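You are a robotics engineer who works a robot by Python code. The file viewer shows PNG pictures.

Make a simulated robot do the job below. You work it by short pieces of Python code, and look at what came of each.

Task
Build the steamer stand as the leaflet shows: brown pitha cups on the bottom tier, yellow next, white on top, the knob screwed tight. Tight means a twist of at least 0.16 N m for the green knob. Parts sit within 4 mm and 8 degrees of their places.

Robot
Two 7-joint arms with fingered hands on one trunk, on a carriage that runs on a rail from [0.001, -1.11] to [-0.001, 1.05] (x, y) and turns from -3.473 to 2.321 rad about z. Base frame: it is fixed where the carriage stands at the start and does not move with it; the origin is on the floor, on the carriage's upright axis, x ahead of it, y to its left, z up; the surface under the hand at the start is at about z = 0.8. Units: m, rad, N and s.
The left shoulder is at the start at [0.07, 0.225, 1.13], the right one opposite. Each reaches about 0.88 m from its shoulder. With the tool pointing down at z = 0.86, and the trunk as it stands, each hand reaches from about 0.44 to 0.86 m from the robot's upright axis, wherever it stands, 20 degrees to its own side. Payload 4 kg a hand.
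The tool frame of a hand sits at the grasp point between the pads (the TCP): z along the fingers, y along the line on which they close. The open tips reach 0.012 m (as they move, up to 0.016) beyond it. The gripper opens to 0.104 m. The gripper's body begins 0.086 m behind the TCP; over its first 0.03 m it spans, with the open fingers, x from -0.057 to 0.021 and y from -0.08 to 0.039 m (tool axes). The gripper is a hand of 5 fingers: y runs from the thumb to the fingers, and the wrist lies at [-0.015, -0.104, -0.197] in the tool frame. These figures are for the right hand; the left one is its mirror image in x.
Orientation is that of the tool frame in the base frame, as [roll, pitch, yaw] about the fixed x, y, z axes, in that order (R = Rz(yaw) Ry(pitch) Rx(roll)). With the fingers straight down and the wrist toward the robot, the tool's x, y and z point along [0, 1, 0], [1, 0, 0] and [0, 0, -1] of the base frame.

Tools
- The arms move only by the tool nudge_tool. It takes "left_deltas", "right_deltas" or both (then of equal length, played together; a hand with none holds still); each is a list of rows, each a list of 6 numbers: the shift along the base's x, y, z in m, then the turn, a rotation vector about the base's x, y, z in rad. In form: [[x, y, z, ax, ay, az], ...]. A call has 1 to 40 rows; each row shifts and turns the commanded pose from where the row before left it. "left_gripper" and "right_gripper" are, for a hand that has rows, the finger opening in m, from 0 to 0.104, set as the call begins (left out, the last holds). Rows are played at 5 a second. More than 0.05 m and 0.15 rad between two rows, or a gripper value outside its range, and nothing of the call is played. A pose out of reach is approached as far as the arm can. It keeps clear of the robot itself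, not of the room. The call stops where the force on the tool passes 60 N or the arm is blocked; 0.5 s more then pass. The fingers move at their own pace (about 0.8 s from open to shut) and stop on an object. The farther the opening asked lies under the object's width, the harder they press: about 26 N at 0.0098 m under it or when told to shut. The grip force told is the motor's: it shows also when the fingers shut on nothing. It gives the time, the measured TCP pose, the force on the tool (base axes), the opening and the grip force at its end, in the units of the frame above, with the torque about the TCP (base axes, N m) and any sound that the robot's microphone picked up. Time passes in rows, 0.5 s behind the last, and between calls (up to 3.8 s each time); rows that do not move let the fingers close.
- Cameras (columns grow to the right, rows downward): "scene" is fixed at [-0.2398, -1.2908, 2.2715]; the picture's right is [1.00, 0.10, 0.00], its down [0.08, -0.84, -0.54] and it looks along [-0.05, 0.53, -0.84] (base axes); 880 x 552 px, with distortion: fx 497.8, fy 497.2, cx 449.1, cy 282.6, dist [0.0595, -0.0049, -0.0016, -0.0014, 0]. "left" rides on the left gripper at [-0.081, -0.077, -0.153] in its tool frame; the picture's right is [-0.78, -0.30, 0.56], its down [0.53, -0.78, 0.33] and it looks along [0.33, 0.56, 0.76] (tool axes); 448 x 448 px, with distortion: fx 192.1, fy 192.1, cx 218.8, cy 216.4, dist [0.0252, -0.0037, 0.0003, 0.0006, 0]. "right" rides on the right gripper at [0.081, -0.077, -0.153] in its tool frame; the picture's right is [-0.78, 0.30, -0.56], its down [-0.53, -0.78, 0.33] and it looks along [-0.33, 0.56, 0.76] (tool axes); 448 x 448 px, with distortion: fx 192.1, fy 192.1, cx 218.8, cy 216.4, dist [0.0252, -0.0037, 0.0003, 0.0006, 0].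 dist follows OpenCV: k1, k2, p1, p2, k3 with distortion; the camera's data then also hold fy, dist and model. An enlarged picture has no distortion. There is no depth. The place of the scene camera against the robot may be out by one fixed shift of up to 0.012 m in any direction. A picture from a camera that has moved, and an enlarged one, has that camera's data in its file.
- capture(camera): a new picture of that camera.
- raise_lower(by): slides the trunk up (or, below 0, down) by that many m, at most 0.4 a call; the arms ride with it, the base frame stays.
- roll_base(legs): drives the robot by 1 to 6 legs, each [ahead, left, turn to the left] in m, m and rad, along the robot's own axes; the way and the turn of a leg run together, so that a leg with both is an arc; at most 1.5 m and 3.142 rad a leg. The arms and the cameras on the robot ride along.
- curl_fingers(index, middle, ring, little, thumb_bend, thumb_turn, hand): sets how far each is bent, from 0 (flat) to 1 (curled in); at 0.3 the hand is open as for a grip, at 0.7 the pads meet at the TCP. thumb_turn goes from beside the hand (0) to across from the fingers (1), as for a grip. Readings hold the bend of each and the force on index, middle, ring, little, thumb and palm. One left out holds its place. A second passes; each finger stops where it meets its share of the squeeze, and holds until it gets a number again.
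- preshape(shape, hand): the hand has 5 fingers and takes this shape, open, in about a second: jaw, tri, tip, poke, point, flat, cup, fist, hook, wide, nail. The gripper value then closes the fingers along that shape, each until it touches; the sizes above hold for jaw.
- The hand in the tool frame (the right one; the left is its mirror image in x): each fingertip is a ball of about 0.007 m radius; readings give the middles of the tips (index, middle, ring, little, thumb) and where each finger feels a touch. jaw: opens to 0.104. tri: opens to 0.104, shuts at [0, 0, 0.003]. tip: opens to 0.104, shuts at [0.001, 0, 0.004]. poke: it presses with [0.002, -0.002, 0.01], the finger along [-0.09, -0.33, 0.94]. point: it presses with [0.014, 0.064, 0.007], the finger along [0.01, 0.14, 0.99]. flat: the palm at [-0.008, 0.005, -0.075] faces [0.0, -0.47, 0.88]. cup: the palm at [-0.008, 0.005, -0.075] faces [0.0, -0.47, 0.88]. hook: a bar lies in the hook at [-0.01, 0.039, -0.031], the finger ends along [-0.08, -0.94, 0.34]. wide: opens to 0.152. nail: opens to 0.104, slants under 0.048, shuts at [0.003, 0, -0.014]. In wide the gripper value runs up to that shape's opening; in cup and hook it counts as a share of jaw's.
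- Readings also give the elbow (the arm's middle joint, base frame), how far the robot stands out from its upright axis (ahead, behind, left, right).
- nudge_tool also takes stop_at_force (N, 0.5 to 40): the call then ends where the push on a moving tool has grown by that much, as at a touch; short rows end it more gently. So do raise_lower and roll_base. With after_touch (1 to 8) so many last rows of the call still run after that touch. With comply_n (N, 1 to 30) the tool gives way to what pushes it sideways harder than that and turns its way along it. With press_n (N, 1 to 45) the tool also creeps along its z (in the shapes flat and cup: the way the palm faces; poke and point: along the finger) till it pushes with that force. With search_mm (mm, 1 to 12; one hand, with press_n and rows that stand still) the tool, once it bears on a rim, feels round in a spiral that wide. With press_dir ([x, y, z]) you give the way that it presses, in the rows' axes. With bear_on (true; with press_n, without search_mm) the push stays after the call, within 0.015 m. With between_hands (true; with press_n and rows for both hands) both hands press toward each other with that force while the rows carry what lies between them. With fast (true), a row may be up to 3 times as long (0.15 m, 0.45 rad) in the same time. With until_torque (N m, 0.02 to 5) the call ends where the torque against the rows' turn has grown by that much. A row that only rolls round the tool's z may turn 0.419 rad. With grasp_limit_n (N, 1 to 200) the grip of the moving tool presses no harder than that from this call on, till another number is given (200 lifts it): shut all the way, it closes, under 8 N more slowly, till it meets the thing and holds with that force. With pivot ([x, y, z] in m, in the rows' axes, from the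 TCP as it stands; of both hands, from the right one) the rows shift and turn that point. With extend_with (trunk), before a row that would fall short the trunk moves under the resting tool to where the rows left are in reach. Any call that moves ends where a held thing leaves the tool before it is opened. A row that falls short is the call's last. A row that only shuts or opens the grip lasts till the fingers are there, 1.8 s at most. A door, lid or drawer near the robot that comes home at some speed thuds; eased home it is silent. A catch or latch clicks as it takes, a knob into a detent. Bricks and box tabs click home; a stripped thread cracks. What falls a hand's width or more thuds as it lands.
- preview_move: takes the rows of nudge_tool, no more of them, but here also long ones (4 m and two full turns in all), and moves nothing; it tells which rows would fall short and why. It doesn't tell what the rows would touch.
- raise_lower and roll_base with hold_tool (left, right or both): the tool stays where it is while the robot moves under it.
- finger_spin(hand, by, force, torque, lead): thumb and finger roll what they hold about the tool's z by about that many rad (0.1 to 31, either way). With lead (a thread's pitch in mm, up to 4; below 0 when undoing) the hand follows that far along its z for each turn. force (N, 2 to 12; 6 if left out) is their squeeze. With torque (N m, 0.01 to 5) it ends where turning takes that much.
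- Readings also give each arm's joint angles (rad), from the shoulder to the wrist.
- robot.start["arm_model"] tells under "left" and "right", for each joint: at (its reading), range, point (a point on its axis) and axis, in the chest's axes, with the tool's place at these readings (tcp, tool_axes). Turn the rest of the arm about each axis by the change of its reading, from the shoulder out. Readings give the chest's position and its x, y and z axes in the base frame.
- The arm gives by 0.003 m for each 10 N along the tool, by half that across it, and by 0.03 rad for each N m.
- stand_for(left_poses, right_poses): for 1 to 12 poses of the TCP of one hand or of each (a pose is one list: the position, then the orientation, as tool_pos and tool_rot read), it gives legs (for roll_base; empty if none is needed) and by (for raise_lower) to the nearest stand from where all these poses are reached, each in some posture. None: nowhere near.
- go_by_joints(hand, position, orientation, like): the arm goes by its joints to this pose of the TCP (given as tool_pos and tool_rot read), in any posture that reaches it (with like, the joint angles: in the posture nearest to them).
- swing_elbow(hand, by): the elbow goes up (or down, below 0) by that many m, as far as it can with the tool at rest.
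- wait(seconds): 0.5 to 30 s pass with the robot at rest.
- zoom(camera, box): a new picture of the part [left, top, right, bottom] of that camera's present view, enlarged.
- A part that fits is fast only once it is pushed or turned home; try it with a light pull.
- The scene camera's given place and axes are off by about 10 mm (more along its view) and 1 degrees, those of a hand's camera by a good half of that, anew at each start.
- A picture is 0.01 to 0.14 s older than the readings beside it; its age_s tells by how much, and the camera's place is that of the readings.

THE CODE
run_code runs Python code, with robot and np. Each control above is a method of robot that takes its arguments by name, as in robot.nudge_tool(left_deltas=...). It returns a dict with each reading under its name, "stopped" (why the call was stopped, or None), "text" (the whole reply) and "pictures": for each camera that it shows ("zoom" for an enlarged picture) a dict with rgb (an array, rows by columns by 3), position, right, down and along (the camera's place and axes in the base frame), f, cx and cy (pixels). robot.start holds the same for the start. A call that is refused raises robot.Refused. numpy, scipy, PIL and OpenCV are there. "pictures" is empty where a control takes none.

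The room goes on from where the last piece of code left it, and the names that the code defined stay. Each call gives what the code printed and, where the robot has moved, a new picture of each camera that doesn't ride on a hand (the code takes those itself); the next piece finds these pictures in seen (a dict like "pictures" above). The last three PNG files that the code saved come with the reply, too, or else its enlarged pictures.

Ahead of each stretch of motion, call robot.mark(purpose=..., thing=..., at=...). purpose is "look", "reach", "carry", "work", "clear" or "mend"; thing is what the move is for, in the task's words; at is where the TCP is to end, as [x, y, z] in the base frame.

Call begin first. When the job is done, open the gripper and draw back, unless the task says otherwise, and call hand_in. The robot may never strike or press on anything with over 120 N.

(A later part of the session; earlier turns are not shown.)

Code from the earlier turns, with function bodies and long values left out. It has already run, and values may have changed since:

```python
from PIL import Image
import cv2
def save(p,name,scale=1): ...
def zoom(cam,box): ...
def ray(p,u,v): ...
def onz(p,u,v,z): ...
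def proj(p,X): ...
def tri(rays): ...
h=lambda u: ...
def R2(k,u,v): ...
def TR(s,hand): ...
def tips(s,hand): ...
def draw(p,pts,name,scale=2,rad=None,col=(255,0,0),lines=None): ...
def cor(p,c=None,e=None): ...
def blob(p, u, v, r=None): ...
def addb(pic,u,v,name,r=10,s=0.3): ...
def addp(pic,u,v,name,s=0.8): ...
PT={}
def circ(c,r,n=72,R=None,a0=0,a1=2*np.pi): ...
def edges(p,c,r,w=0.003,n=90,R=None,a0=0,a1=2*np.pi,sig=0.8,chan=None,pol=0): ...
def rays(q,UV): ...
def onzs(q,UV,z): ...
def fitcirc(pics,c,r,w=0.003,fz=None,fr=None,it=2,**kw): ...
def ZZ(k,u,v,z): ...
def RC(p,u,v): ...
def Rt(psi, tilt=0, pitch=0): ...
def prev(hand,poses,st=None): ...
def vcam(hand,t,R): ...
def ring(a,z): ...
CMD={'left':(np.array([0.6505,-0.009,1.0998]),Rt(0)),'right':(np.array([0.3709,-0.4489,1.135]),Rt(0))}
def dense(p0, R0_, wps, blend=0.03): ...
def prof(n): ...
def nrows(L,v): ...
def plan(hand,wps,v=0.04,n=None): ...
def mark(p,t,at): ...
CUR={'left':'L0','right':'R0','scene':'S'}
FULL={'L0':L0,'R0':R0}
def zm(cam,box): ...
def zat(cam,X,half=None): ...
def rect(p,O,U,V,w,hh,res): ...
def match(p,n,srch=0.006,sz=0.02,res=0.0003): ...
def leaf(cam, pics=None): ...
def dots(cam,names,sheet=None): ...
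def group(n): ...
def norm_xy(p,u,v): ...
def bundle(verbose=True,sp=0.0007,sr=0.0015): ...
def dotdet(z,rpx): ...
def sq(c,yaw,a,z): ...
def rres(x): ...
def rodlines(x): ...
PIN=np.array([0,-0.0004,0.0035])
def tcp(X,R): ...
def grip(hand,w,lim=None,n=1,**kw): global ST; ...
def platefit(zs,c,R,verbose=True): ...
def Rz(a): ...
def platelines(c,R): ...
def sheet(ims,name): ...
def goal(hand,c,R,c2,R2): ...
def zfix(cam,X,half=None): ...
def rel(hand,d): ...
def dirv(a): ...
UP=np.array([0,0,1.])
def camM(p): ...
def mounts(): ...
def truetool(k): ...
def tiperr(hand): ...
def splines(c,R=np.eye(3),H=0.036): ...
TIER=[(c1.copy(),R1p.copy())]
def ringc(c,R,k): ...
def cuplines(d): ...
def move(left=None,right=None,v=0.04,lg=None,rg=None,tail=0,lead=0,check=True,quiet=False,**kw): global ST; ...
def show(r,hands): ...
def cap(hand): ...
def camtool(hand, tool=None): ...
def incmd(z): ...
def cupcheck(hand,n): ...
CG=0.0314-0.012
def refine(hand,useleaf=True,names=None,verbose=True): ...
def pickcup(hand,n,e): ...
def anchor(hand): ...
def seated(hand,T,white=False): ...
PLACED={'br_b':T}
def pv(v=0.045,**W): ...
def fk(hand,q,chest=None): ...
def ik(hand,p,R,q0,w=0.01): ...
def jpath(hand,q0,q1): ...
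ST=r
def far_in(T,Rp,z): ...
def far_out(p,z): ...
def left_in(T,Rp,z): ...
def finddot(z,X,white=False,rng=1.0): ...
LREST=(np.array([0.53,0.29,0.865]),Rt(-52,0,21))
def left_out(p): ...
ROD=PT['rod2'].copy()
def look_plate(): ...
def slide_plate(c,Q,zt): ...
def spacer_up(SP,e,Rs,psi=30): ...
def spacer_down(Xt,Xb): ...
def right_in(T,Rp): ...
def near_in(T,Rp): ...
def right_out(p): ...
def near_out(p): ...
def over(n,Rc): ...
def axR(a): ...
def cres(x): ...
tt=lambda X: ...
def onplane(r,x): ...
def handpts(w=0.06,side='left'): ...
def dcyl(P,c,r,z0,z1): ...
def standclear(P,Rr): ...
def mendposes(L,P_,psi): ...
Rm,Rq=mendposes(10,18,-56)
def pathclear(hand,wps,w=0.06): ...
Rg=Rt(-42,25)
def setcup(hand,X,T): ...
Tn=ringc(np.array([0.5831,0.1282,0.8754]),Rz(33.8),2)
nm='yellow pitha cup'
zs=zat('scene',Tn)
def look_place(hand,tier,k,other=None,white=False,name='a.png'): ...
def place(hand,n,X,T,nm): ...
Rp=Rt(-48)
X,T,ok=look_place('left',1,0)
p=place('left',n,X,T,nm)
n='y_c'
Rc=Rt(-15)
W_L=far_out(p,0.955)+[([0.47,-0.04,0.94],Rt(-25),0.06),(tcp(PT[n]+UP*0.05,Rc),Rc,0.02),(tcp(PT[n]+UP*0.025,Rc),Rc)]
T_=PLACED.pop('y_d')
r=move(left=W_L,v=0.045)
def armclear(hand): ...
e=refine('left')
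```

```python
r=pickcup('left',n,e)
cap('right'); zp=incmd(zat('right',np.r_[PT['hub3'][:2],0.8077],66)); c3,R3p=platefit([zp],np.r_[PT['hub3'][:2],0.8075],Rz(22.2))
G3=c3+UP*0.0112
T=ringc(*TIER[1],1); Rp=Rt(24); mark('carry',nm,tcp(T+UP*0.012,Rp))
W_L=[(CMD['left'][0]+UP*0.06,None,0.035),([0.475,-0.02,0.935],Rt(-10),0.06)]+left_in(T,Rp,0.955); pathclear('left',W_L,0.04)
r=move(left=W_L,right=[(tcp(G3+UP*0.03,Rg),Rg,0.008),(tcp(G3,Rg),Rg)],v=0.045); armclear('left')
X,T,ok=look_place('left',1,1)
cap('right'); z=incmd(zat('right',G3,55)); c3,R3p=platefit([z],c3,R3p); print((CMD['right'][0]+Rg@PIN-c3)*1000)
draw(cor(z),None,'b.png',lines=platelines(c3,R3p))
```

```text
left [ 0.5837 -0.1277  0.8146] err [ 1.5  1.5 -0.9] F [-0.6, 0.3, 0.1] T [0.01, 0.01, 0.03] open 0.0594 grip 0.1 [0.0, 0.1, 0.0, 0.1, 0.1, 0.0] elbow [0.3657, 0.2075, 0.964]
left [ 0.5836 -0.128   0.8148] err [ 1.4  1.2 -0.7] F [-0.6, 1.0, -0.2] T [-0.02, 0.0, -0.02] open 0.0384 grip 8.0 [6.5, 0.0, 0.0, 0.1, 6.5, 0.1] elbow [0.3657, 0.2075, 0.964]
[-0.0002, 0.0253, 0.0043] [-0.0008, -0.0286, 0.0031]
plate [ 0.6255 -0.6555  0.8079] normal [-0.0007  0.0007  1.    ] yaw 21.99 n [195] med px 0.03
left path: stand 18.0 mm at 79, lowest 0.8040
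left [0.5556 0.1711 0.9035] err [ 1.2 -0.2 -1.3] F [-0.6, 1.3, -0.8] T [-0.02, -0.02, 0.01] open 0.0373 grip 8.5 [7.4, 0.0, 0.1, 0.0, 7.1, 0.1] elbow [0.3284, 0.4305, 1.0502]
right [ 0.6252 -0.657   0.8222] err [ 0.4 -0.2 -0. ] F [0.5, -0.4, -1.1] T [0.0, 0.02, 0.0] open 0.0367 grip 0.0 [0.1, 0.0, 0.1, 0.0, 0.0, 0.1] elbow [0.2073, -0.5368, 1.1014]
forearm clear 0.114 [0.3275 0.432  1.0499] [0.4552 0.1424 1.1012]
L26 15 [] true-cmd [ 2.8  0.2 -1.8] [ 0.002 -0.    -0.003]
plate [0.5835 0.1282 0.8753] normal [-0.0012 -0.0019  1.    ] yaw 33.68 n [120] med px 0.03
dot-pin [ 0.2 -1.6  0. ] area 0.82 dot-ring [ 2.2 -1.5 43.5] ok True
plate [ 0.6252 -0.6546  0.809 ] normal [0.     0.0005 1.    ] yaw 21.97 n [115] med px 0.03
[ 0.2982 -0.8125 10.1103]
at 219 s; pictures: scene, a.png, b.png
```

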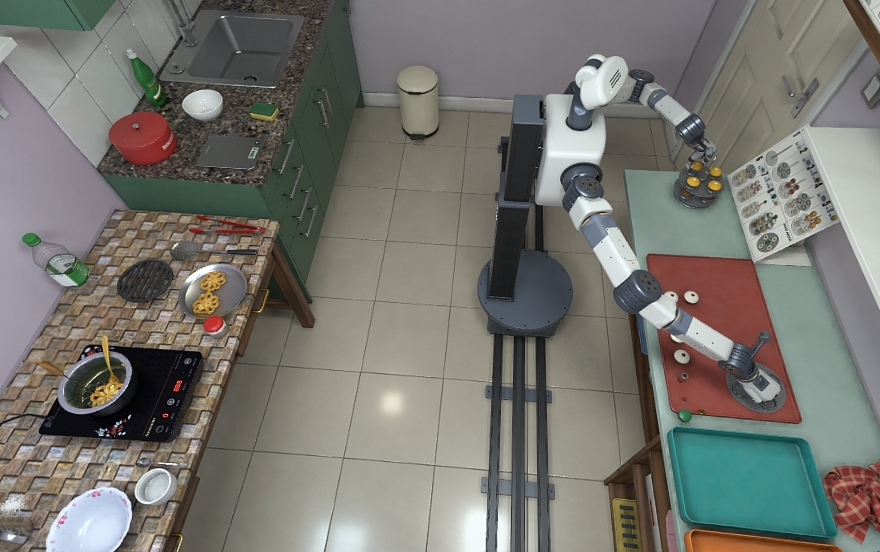

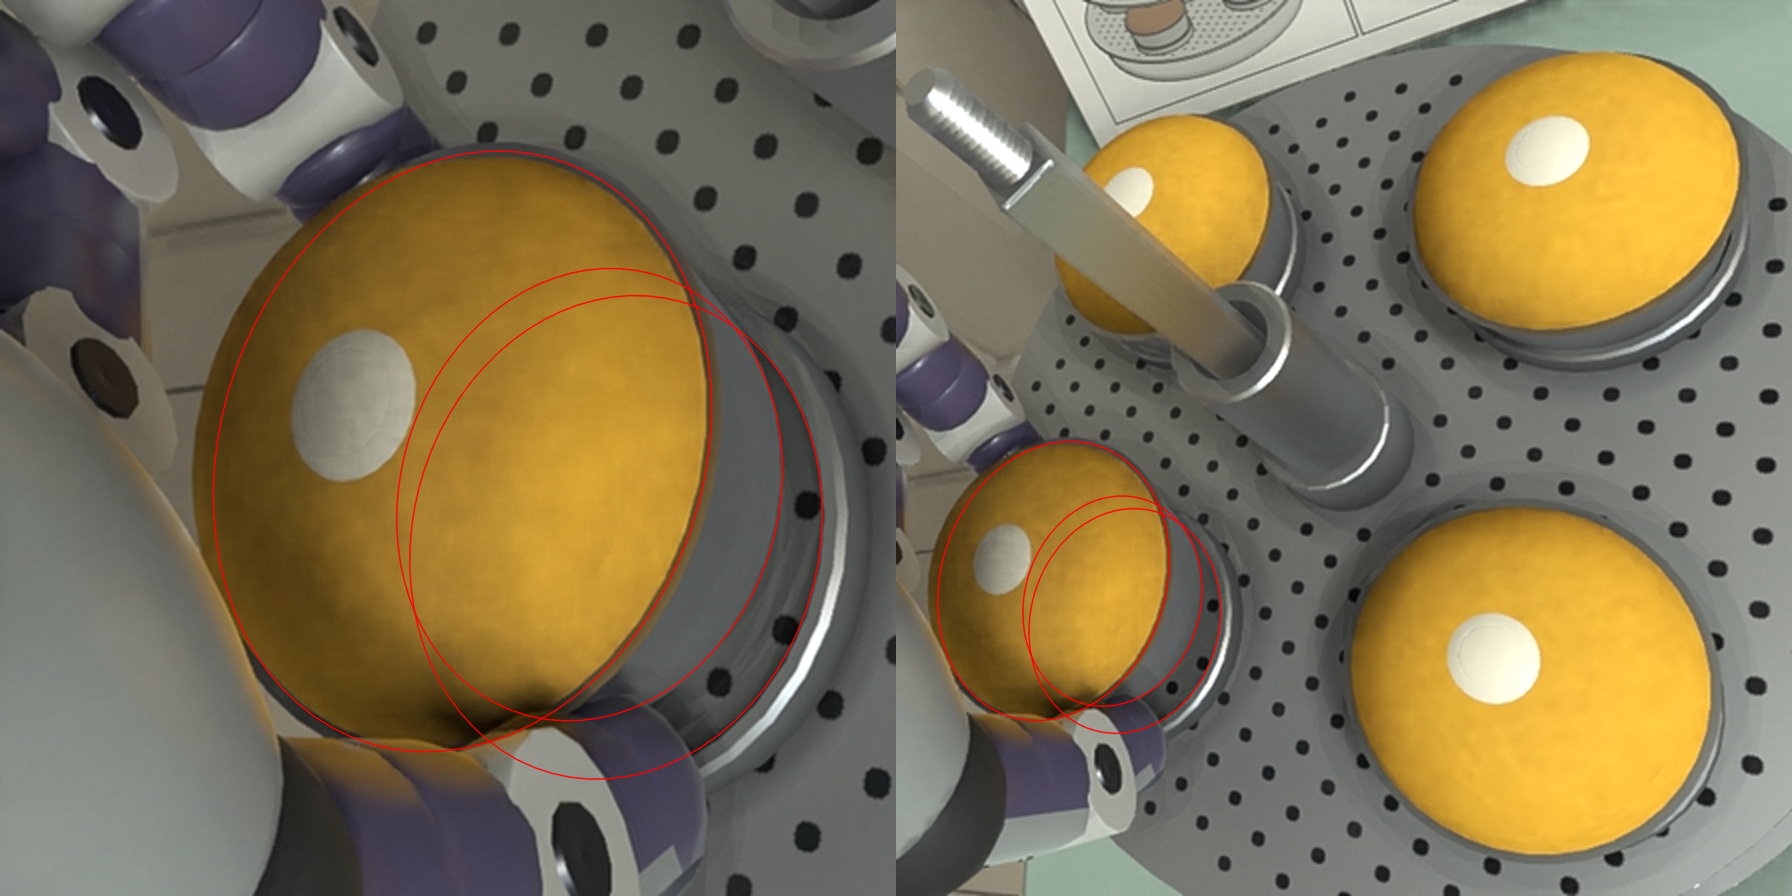

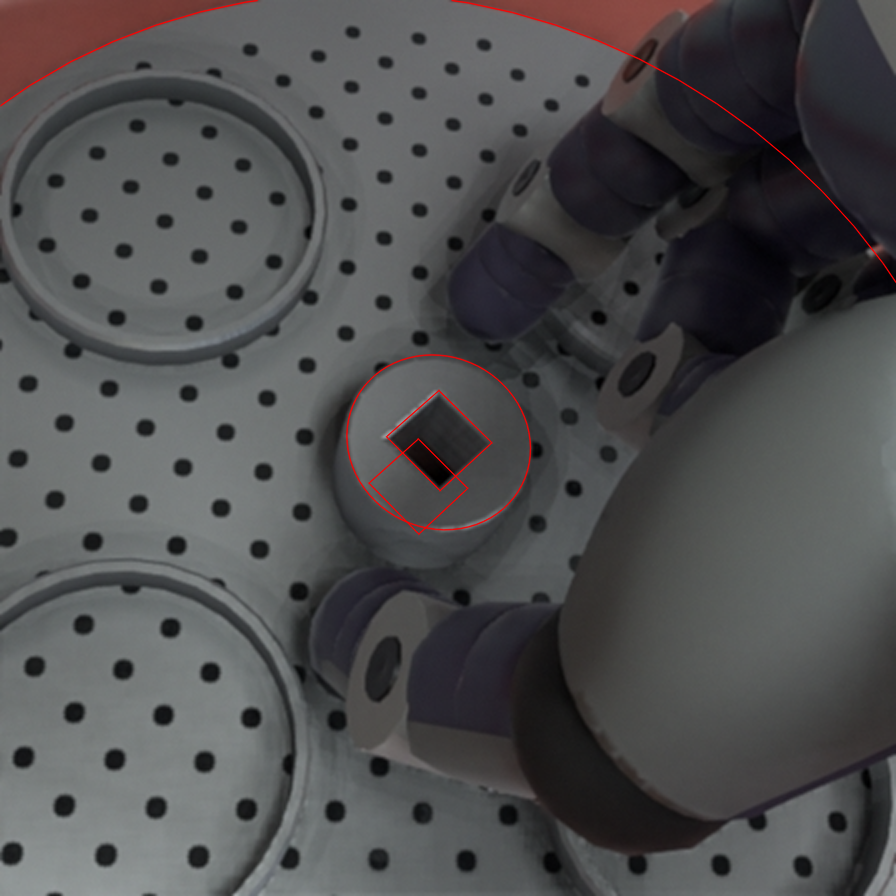

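```python
assert ok
p=place('left',n,X,T,nm)
mark('clear',nm,LREST[0])
r=move(left=left_out(p),v=0.045)
mark('reach','third plate',tcp(G3,Rg))
r=move(right=[rel('right',[-0.0003,0.0007,0.0006])],v=0.01,rg=0.0,grasp_limit_n=15,tail=3)
cap('right'); z=incmd(zat('right',G3,70)); c3,R3p=platefit([z],c3,R3p)
RYAW=34.5
g=goal('right',c3,R3p,ROD+[0,0,0.009],Rz(RYAW)); print(g[0])
mark('carry','third plate',g[0]-UP*0.073)
p=CMD['right'][0]
r=move(right=[(p+UP*0.07,None,0.04),([0.59,-0.2,1.02],Rt(-33,25),0.1),(g[0]+[0,-0.04,0.018],g[1],0.025),g],v=0.04); print(r['right_joint angles'])
c3,R3p=look_plate()
```

```text
left [0.5537 0.1727 0.8922] err [-1.2 -0.3  1.7] F [0.2, -0.5, -0.3] T [-0.01, 0.01, -0.01] open 0.0379 grip 7.7 [7.6, 0.0, 0.0, 0.1, 7.3, 0.0] elbow [0.3217, 0.4342, 1.0437]
left [0.5537 0.1728 0.8924] err [-1.2 -0.2  1.9] F [0.4, -0.1, -0.1] T [0.02, -0.01, -0.04] open 0.0589 grip 0.1 [0.1, 0.0, 0.0, 0.1, 0.0, 0.1] elbow [0.3258, 0.4339, 1.0465]
[0.0001, 0.0364, 0.0039] [0.0012, -0.0368, 0.0029]
left [0.5293 0.2911 0.8657] err [-0.7  1.1  0.7] F [-0.5, -0.1, 0.1] T [0.0, 0.02, -0.04] open 0.0589 grip 0.0 [0.0, 0.0, 0.1, 0.0, 0.0, 0.0] elbow [0.1466, 0.5526, 1.0764]
right [ 0.6264 -0.6549  0.8223] err [ 1.9  1.2 -0.5] F [0.4, -0.3, 0.1] T [0.02, -0.03, -0.01] open 0.0197 grip 15.1 [13.6, 0.1, 0.1, 0.0, 13.6, 0.0] elbow [0.2102, -0.5367, 1.0999]
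plate [ 0.6256 -0.6545  0.8084] normal [0.0003 0.0005 1.    ] yaw 22.02 n [159] med px 0.03
[0.5824 0.1255 1.0148]
right [0.5842 0.1259 1.015 ] err [1.8 0.4 0.2] F [1.0, 1.1, -0.4] T [-0.06, 0.02, -0.02] open 0.0186 grip 14.8 [13.3, 0.0, 0.1, 0.0, 13.2, 0.0] elbow [0.3971, -0.2223, 1.2244]
[1.852, 0.051, -1.717, 1.573, 1.084, -1.422, 2.253]
R32 17 [] true-cmd [ 1.7  0.5 -0.3] [-0.004 -0.     0.003]
L27 18 [] true-cmd [-2.3  0.2  0.9] [0.    0.002 0.001]
plate [0.5852 0.1282 0.9998] normal [0.0171 0.005  0.9998] yaw 33.66 n [169] med px 0.04
plate-rod [2.1 0.9 8.4]
at 232 s; pictures: scene, b.png, a.png
```

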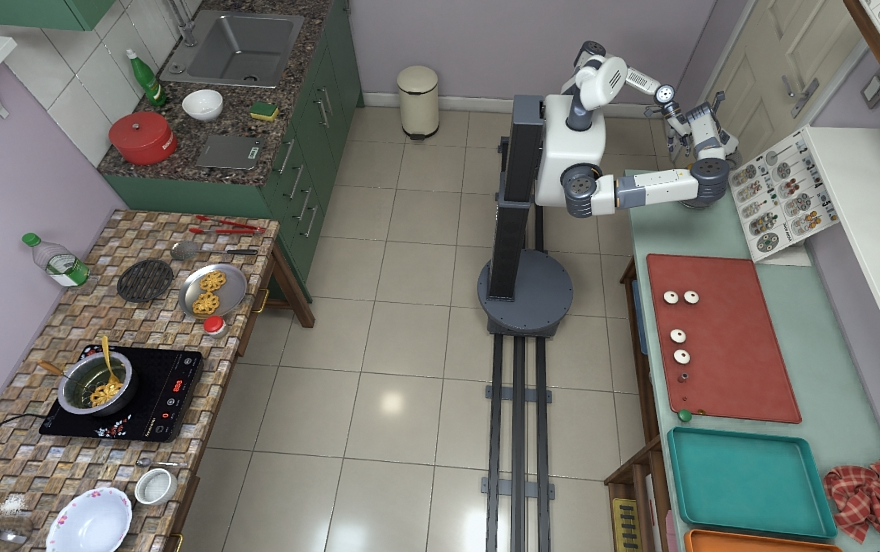

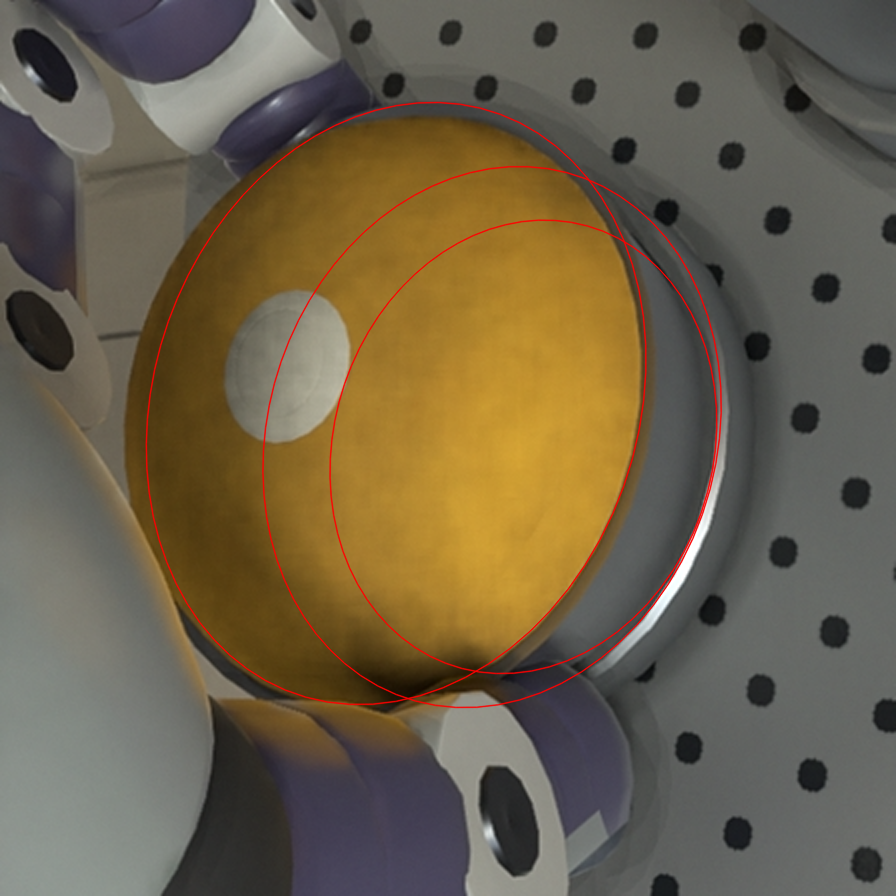

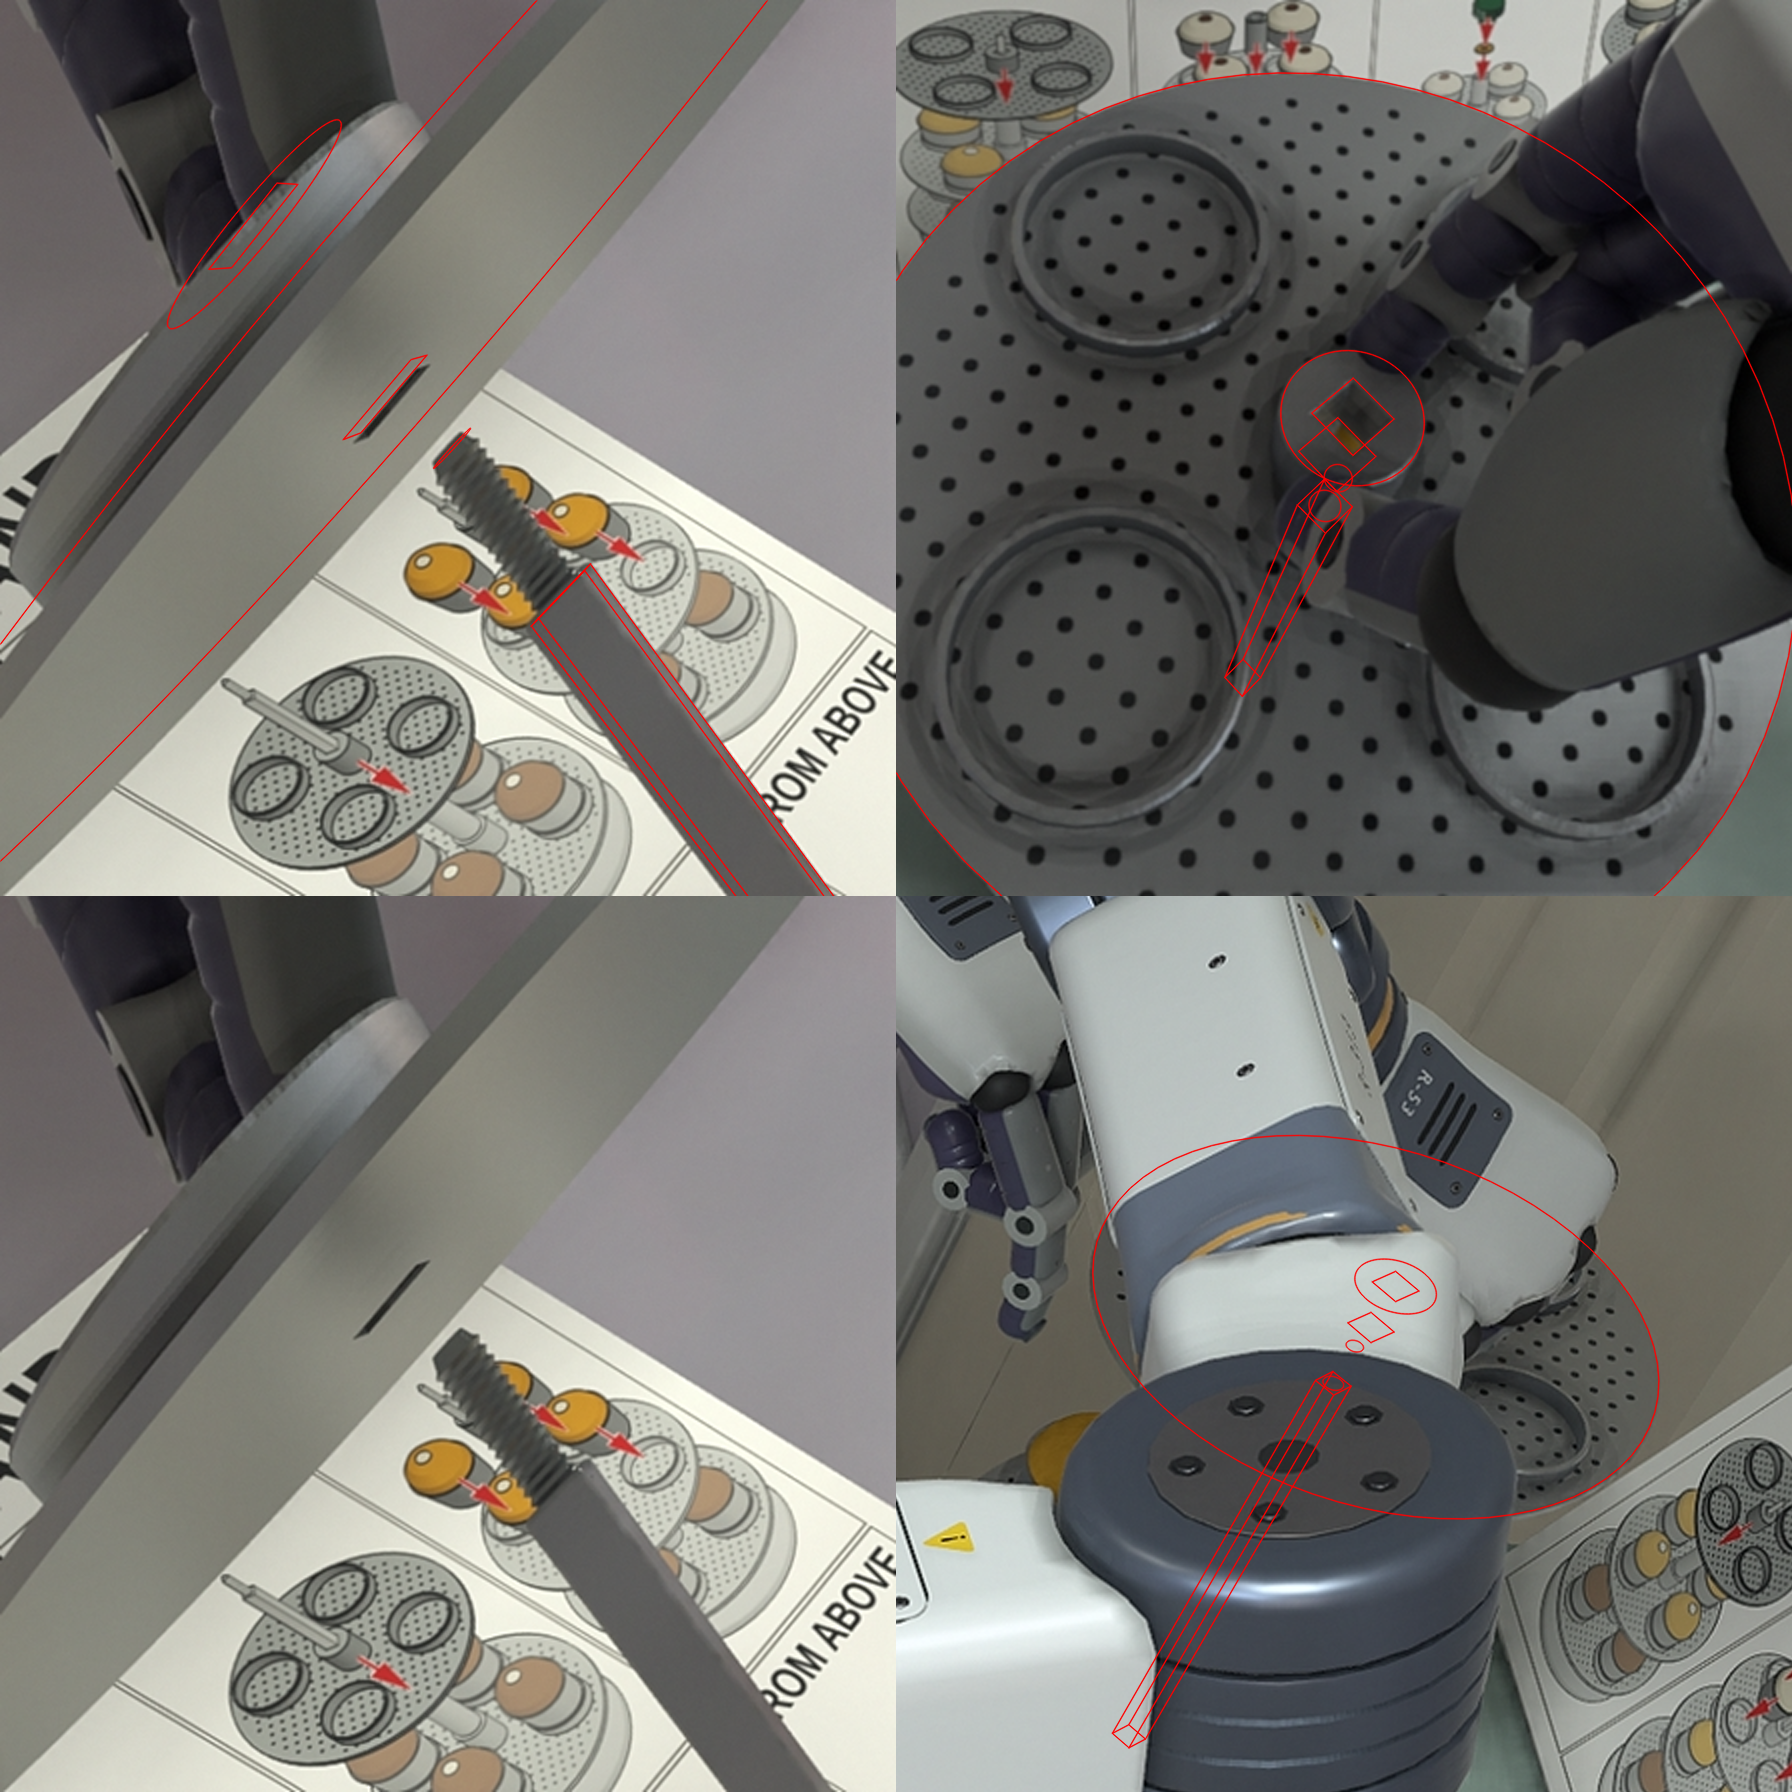

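```python
c3=c3+[-0.0001,0,-0.0005]
g=goal('right',c3,R3p,ROD+[0,0,0.0045],Rz(RYAW))
r=move(right=[g],v=0.003)
c3,R3p=look_plate()
if np.linalg.norm((c3-ROD)[:2])<0.0011:
    import shutil; shutil.copy('a.png','b.png')
    r,c3,R3p=slide_plate(c3-UP*0.0003,R3p,0.9270)
```

```text
right [0.5812 0.1228 1.0097] err [ 1.  -1.6 -1.6] F [-0.1, -0.4, -1.4] T [0.03, 0.0, -0.01] open 0.0186 grip 14.5 [13.4, 0.0, 0.1, 0.0, 13.2, 0.1] elbow [0.4007, -0.2295, 1.2198]
R33 17 [] true-cmd [ 1.6 -0.3 -0.3] [0.003 0.005 0.001]
L28 18 [] true-cmd [-2.4 -0.   1. ] [0.    0.002 0.001]
plate [0.583  0.1265 0.9964] normal [ 0.0071 -0.0027  1.    ] yaw 34.37 n [169] med px 0.04
plate-rod [-0.1 -0.7  5. ]
right [0.5794 0.1267 0.9426] err [-0.4  1.1  1.2] F [1.5, -0.4, 1.3] T [0.0, 0.01, -0.05] open 0.0191 grip 14.8 [14.5, 0.1, 0.0, 0.0, 13.3, 0.0] elbow [0.4031, -0.2218, 1.186]
R34 27 [] true-cmd [ 1.4 -0.1  0.4] [-0.002 -0.002 -0.001]
plate [0.5827 0.128  0.9276] normal [-0.0004  0.0001  1.    ] yaw 33.67 n [167] med px 0.04
L29 8 [] true-cmd [-2.6  0.   1.1] [0.    0.002 0.002]
at 237 s; pictures: scene, b.png, a.png
```

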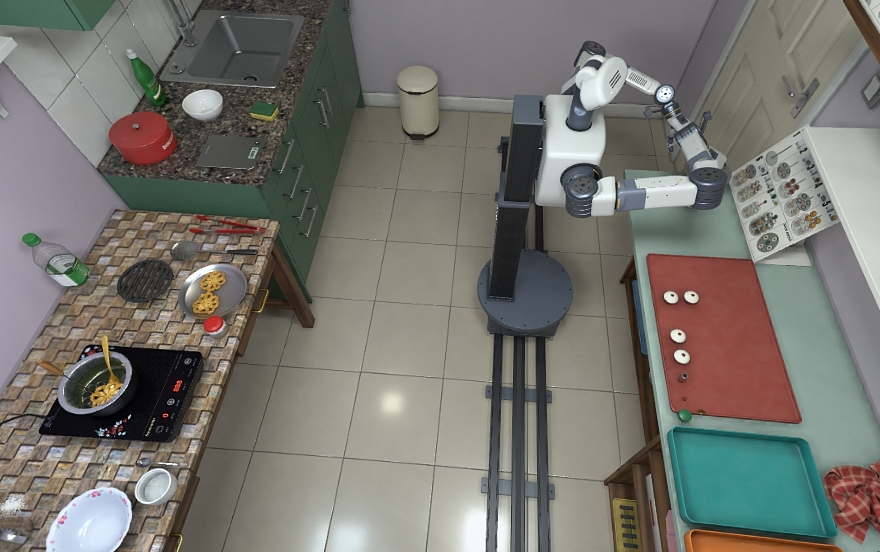

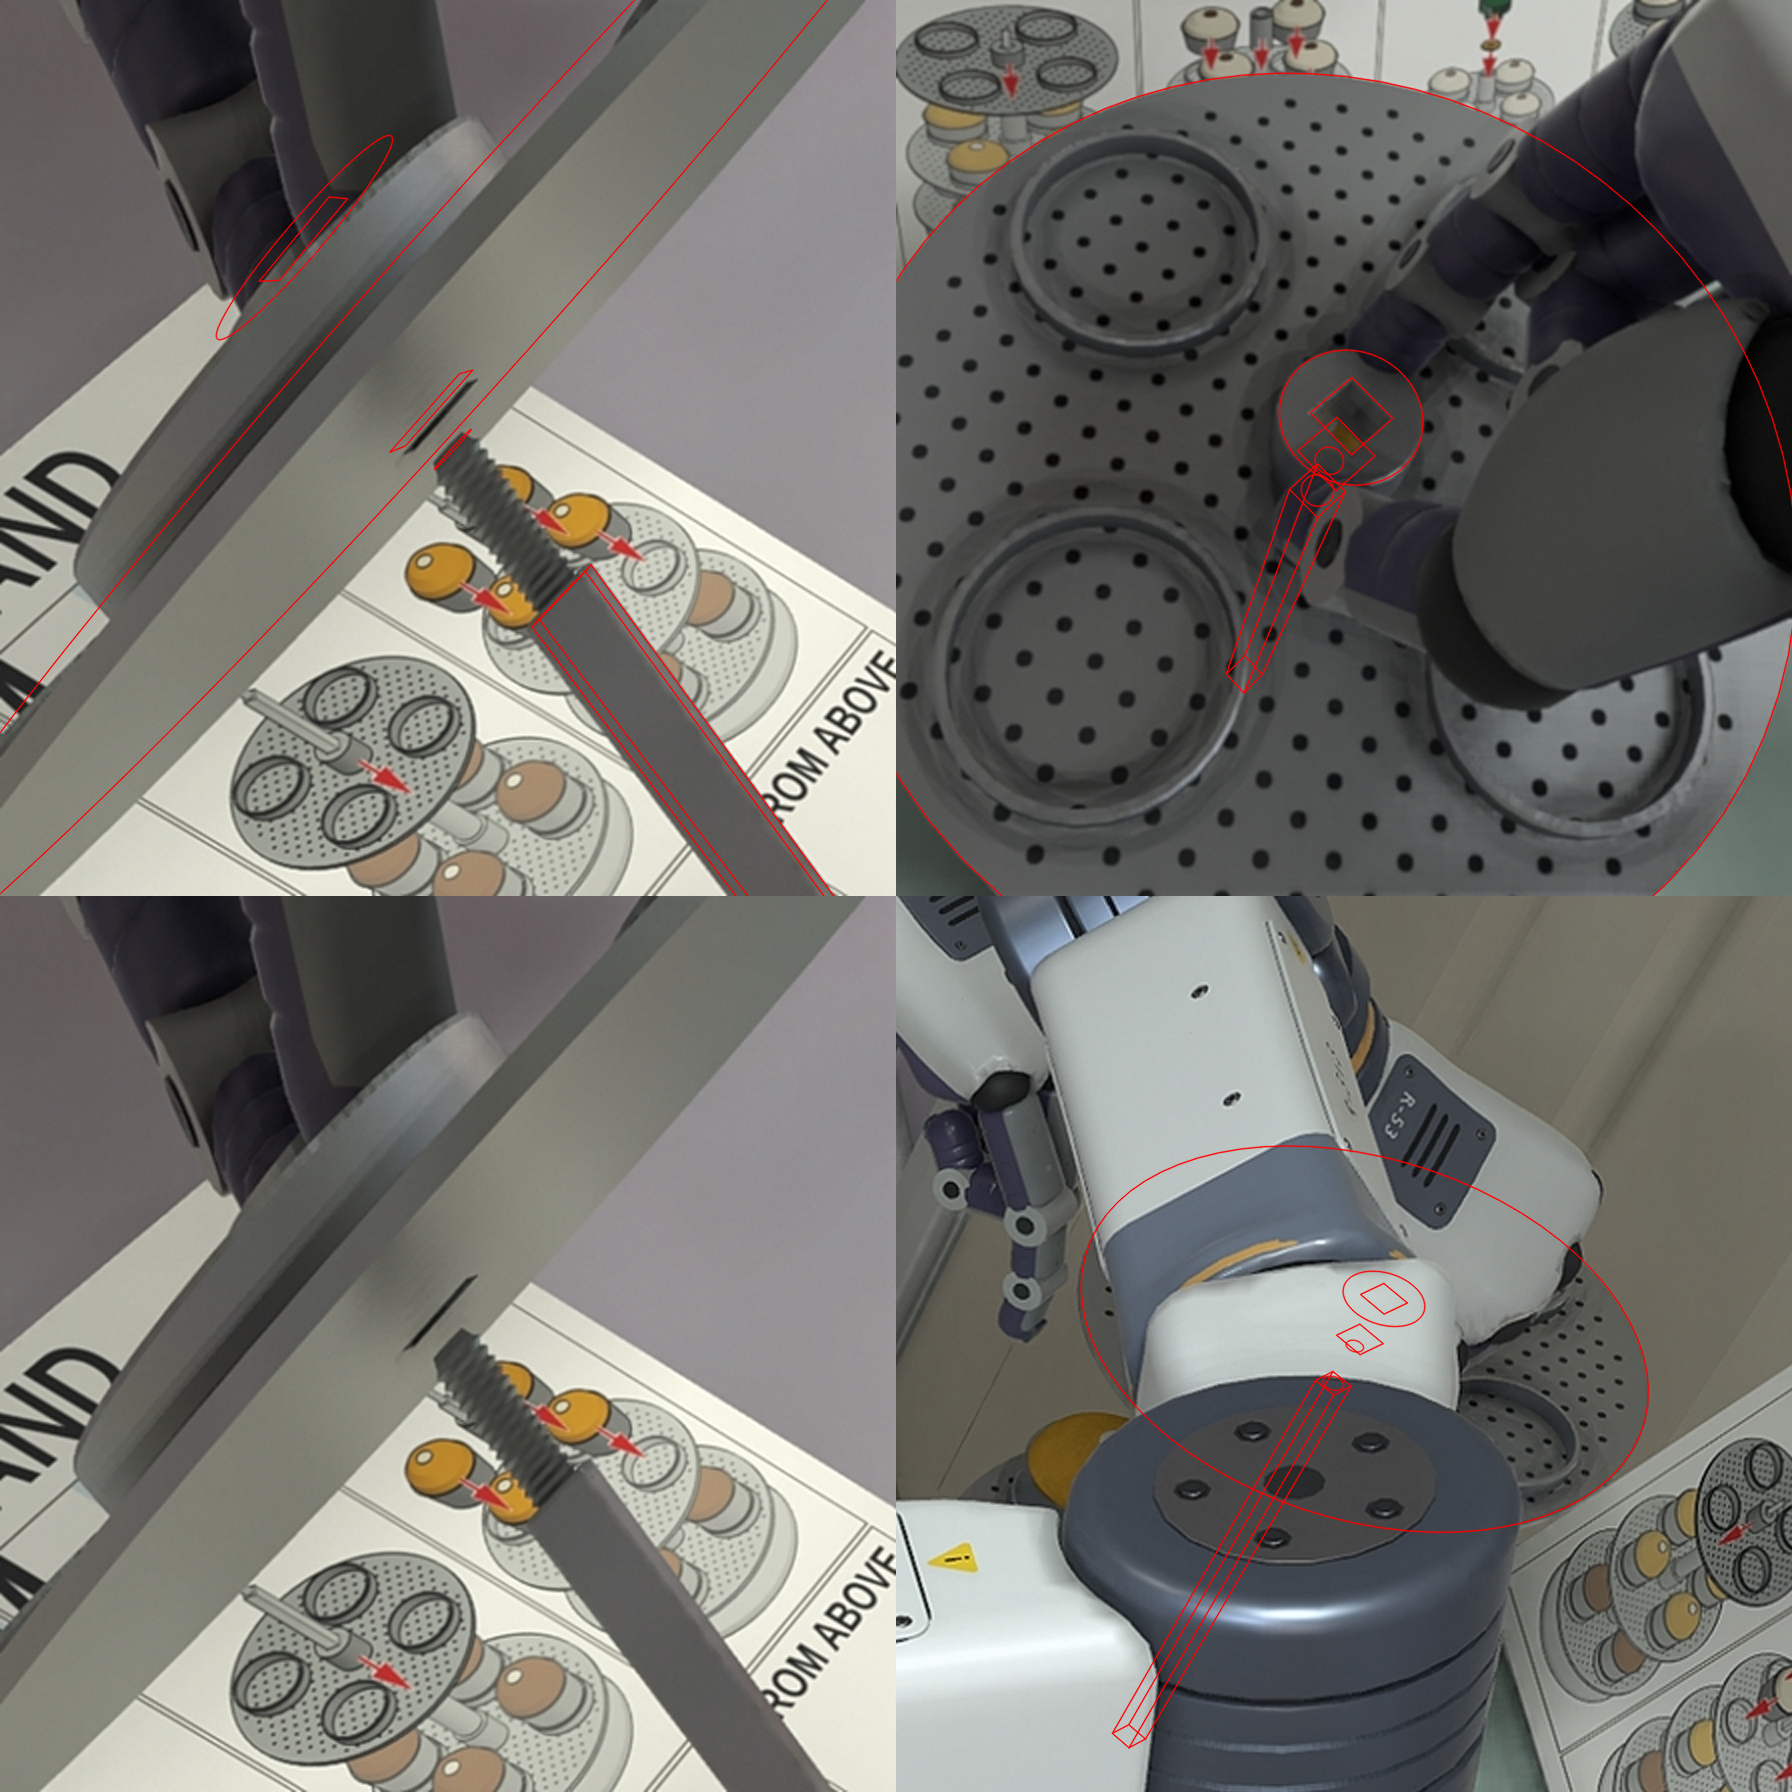

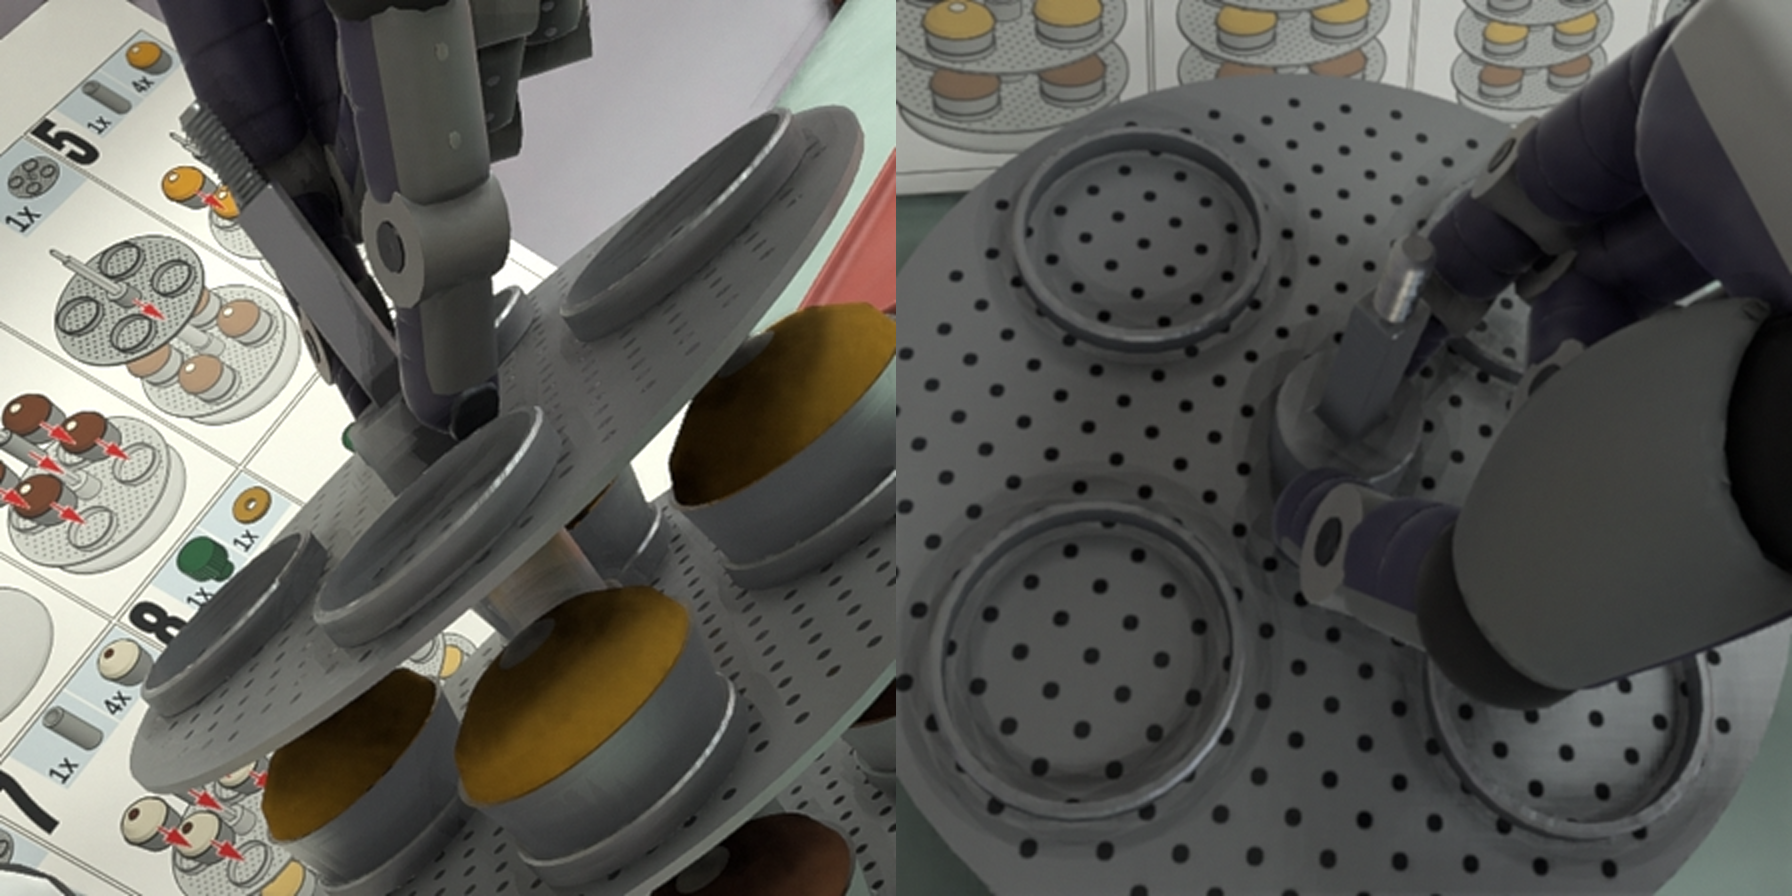

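```python
import inspect
zs=zat('scene',np.array([0.4125,-0.66,0.83]))
print(zs['rgb'].shape)
draw(cor(zs),None,'a.png',lines=[circ(np.array([0.4125,-0.653,0.842]),0.009)])
p=robot.capture(camera='scene')['pictures']['scene']; Image.fromarray(cv2.resize(p['rgb'],None,fx=2,fy=2,interpolation=cv2.INTER_CUBIC)).save('b.png')
```

```text
(548, 880, 3)
at 237 s; pictures: a.png, b.png
```

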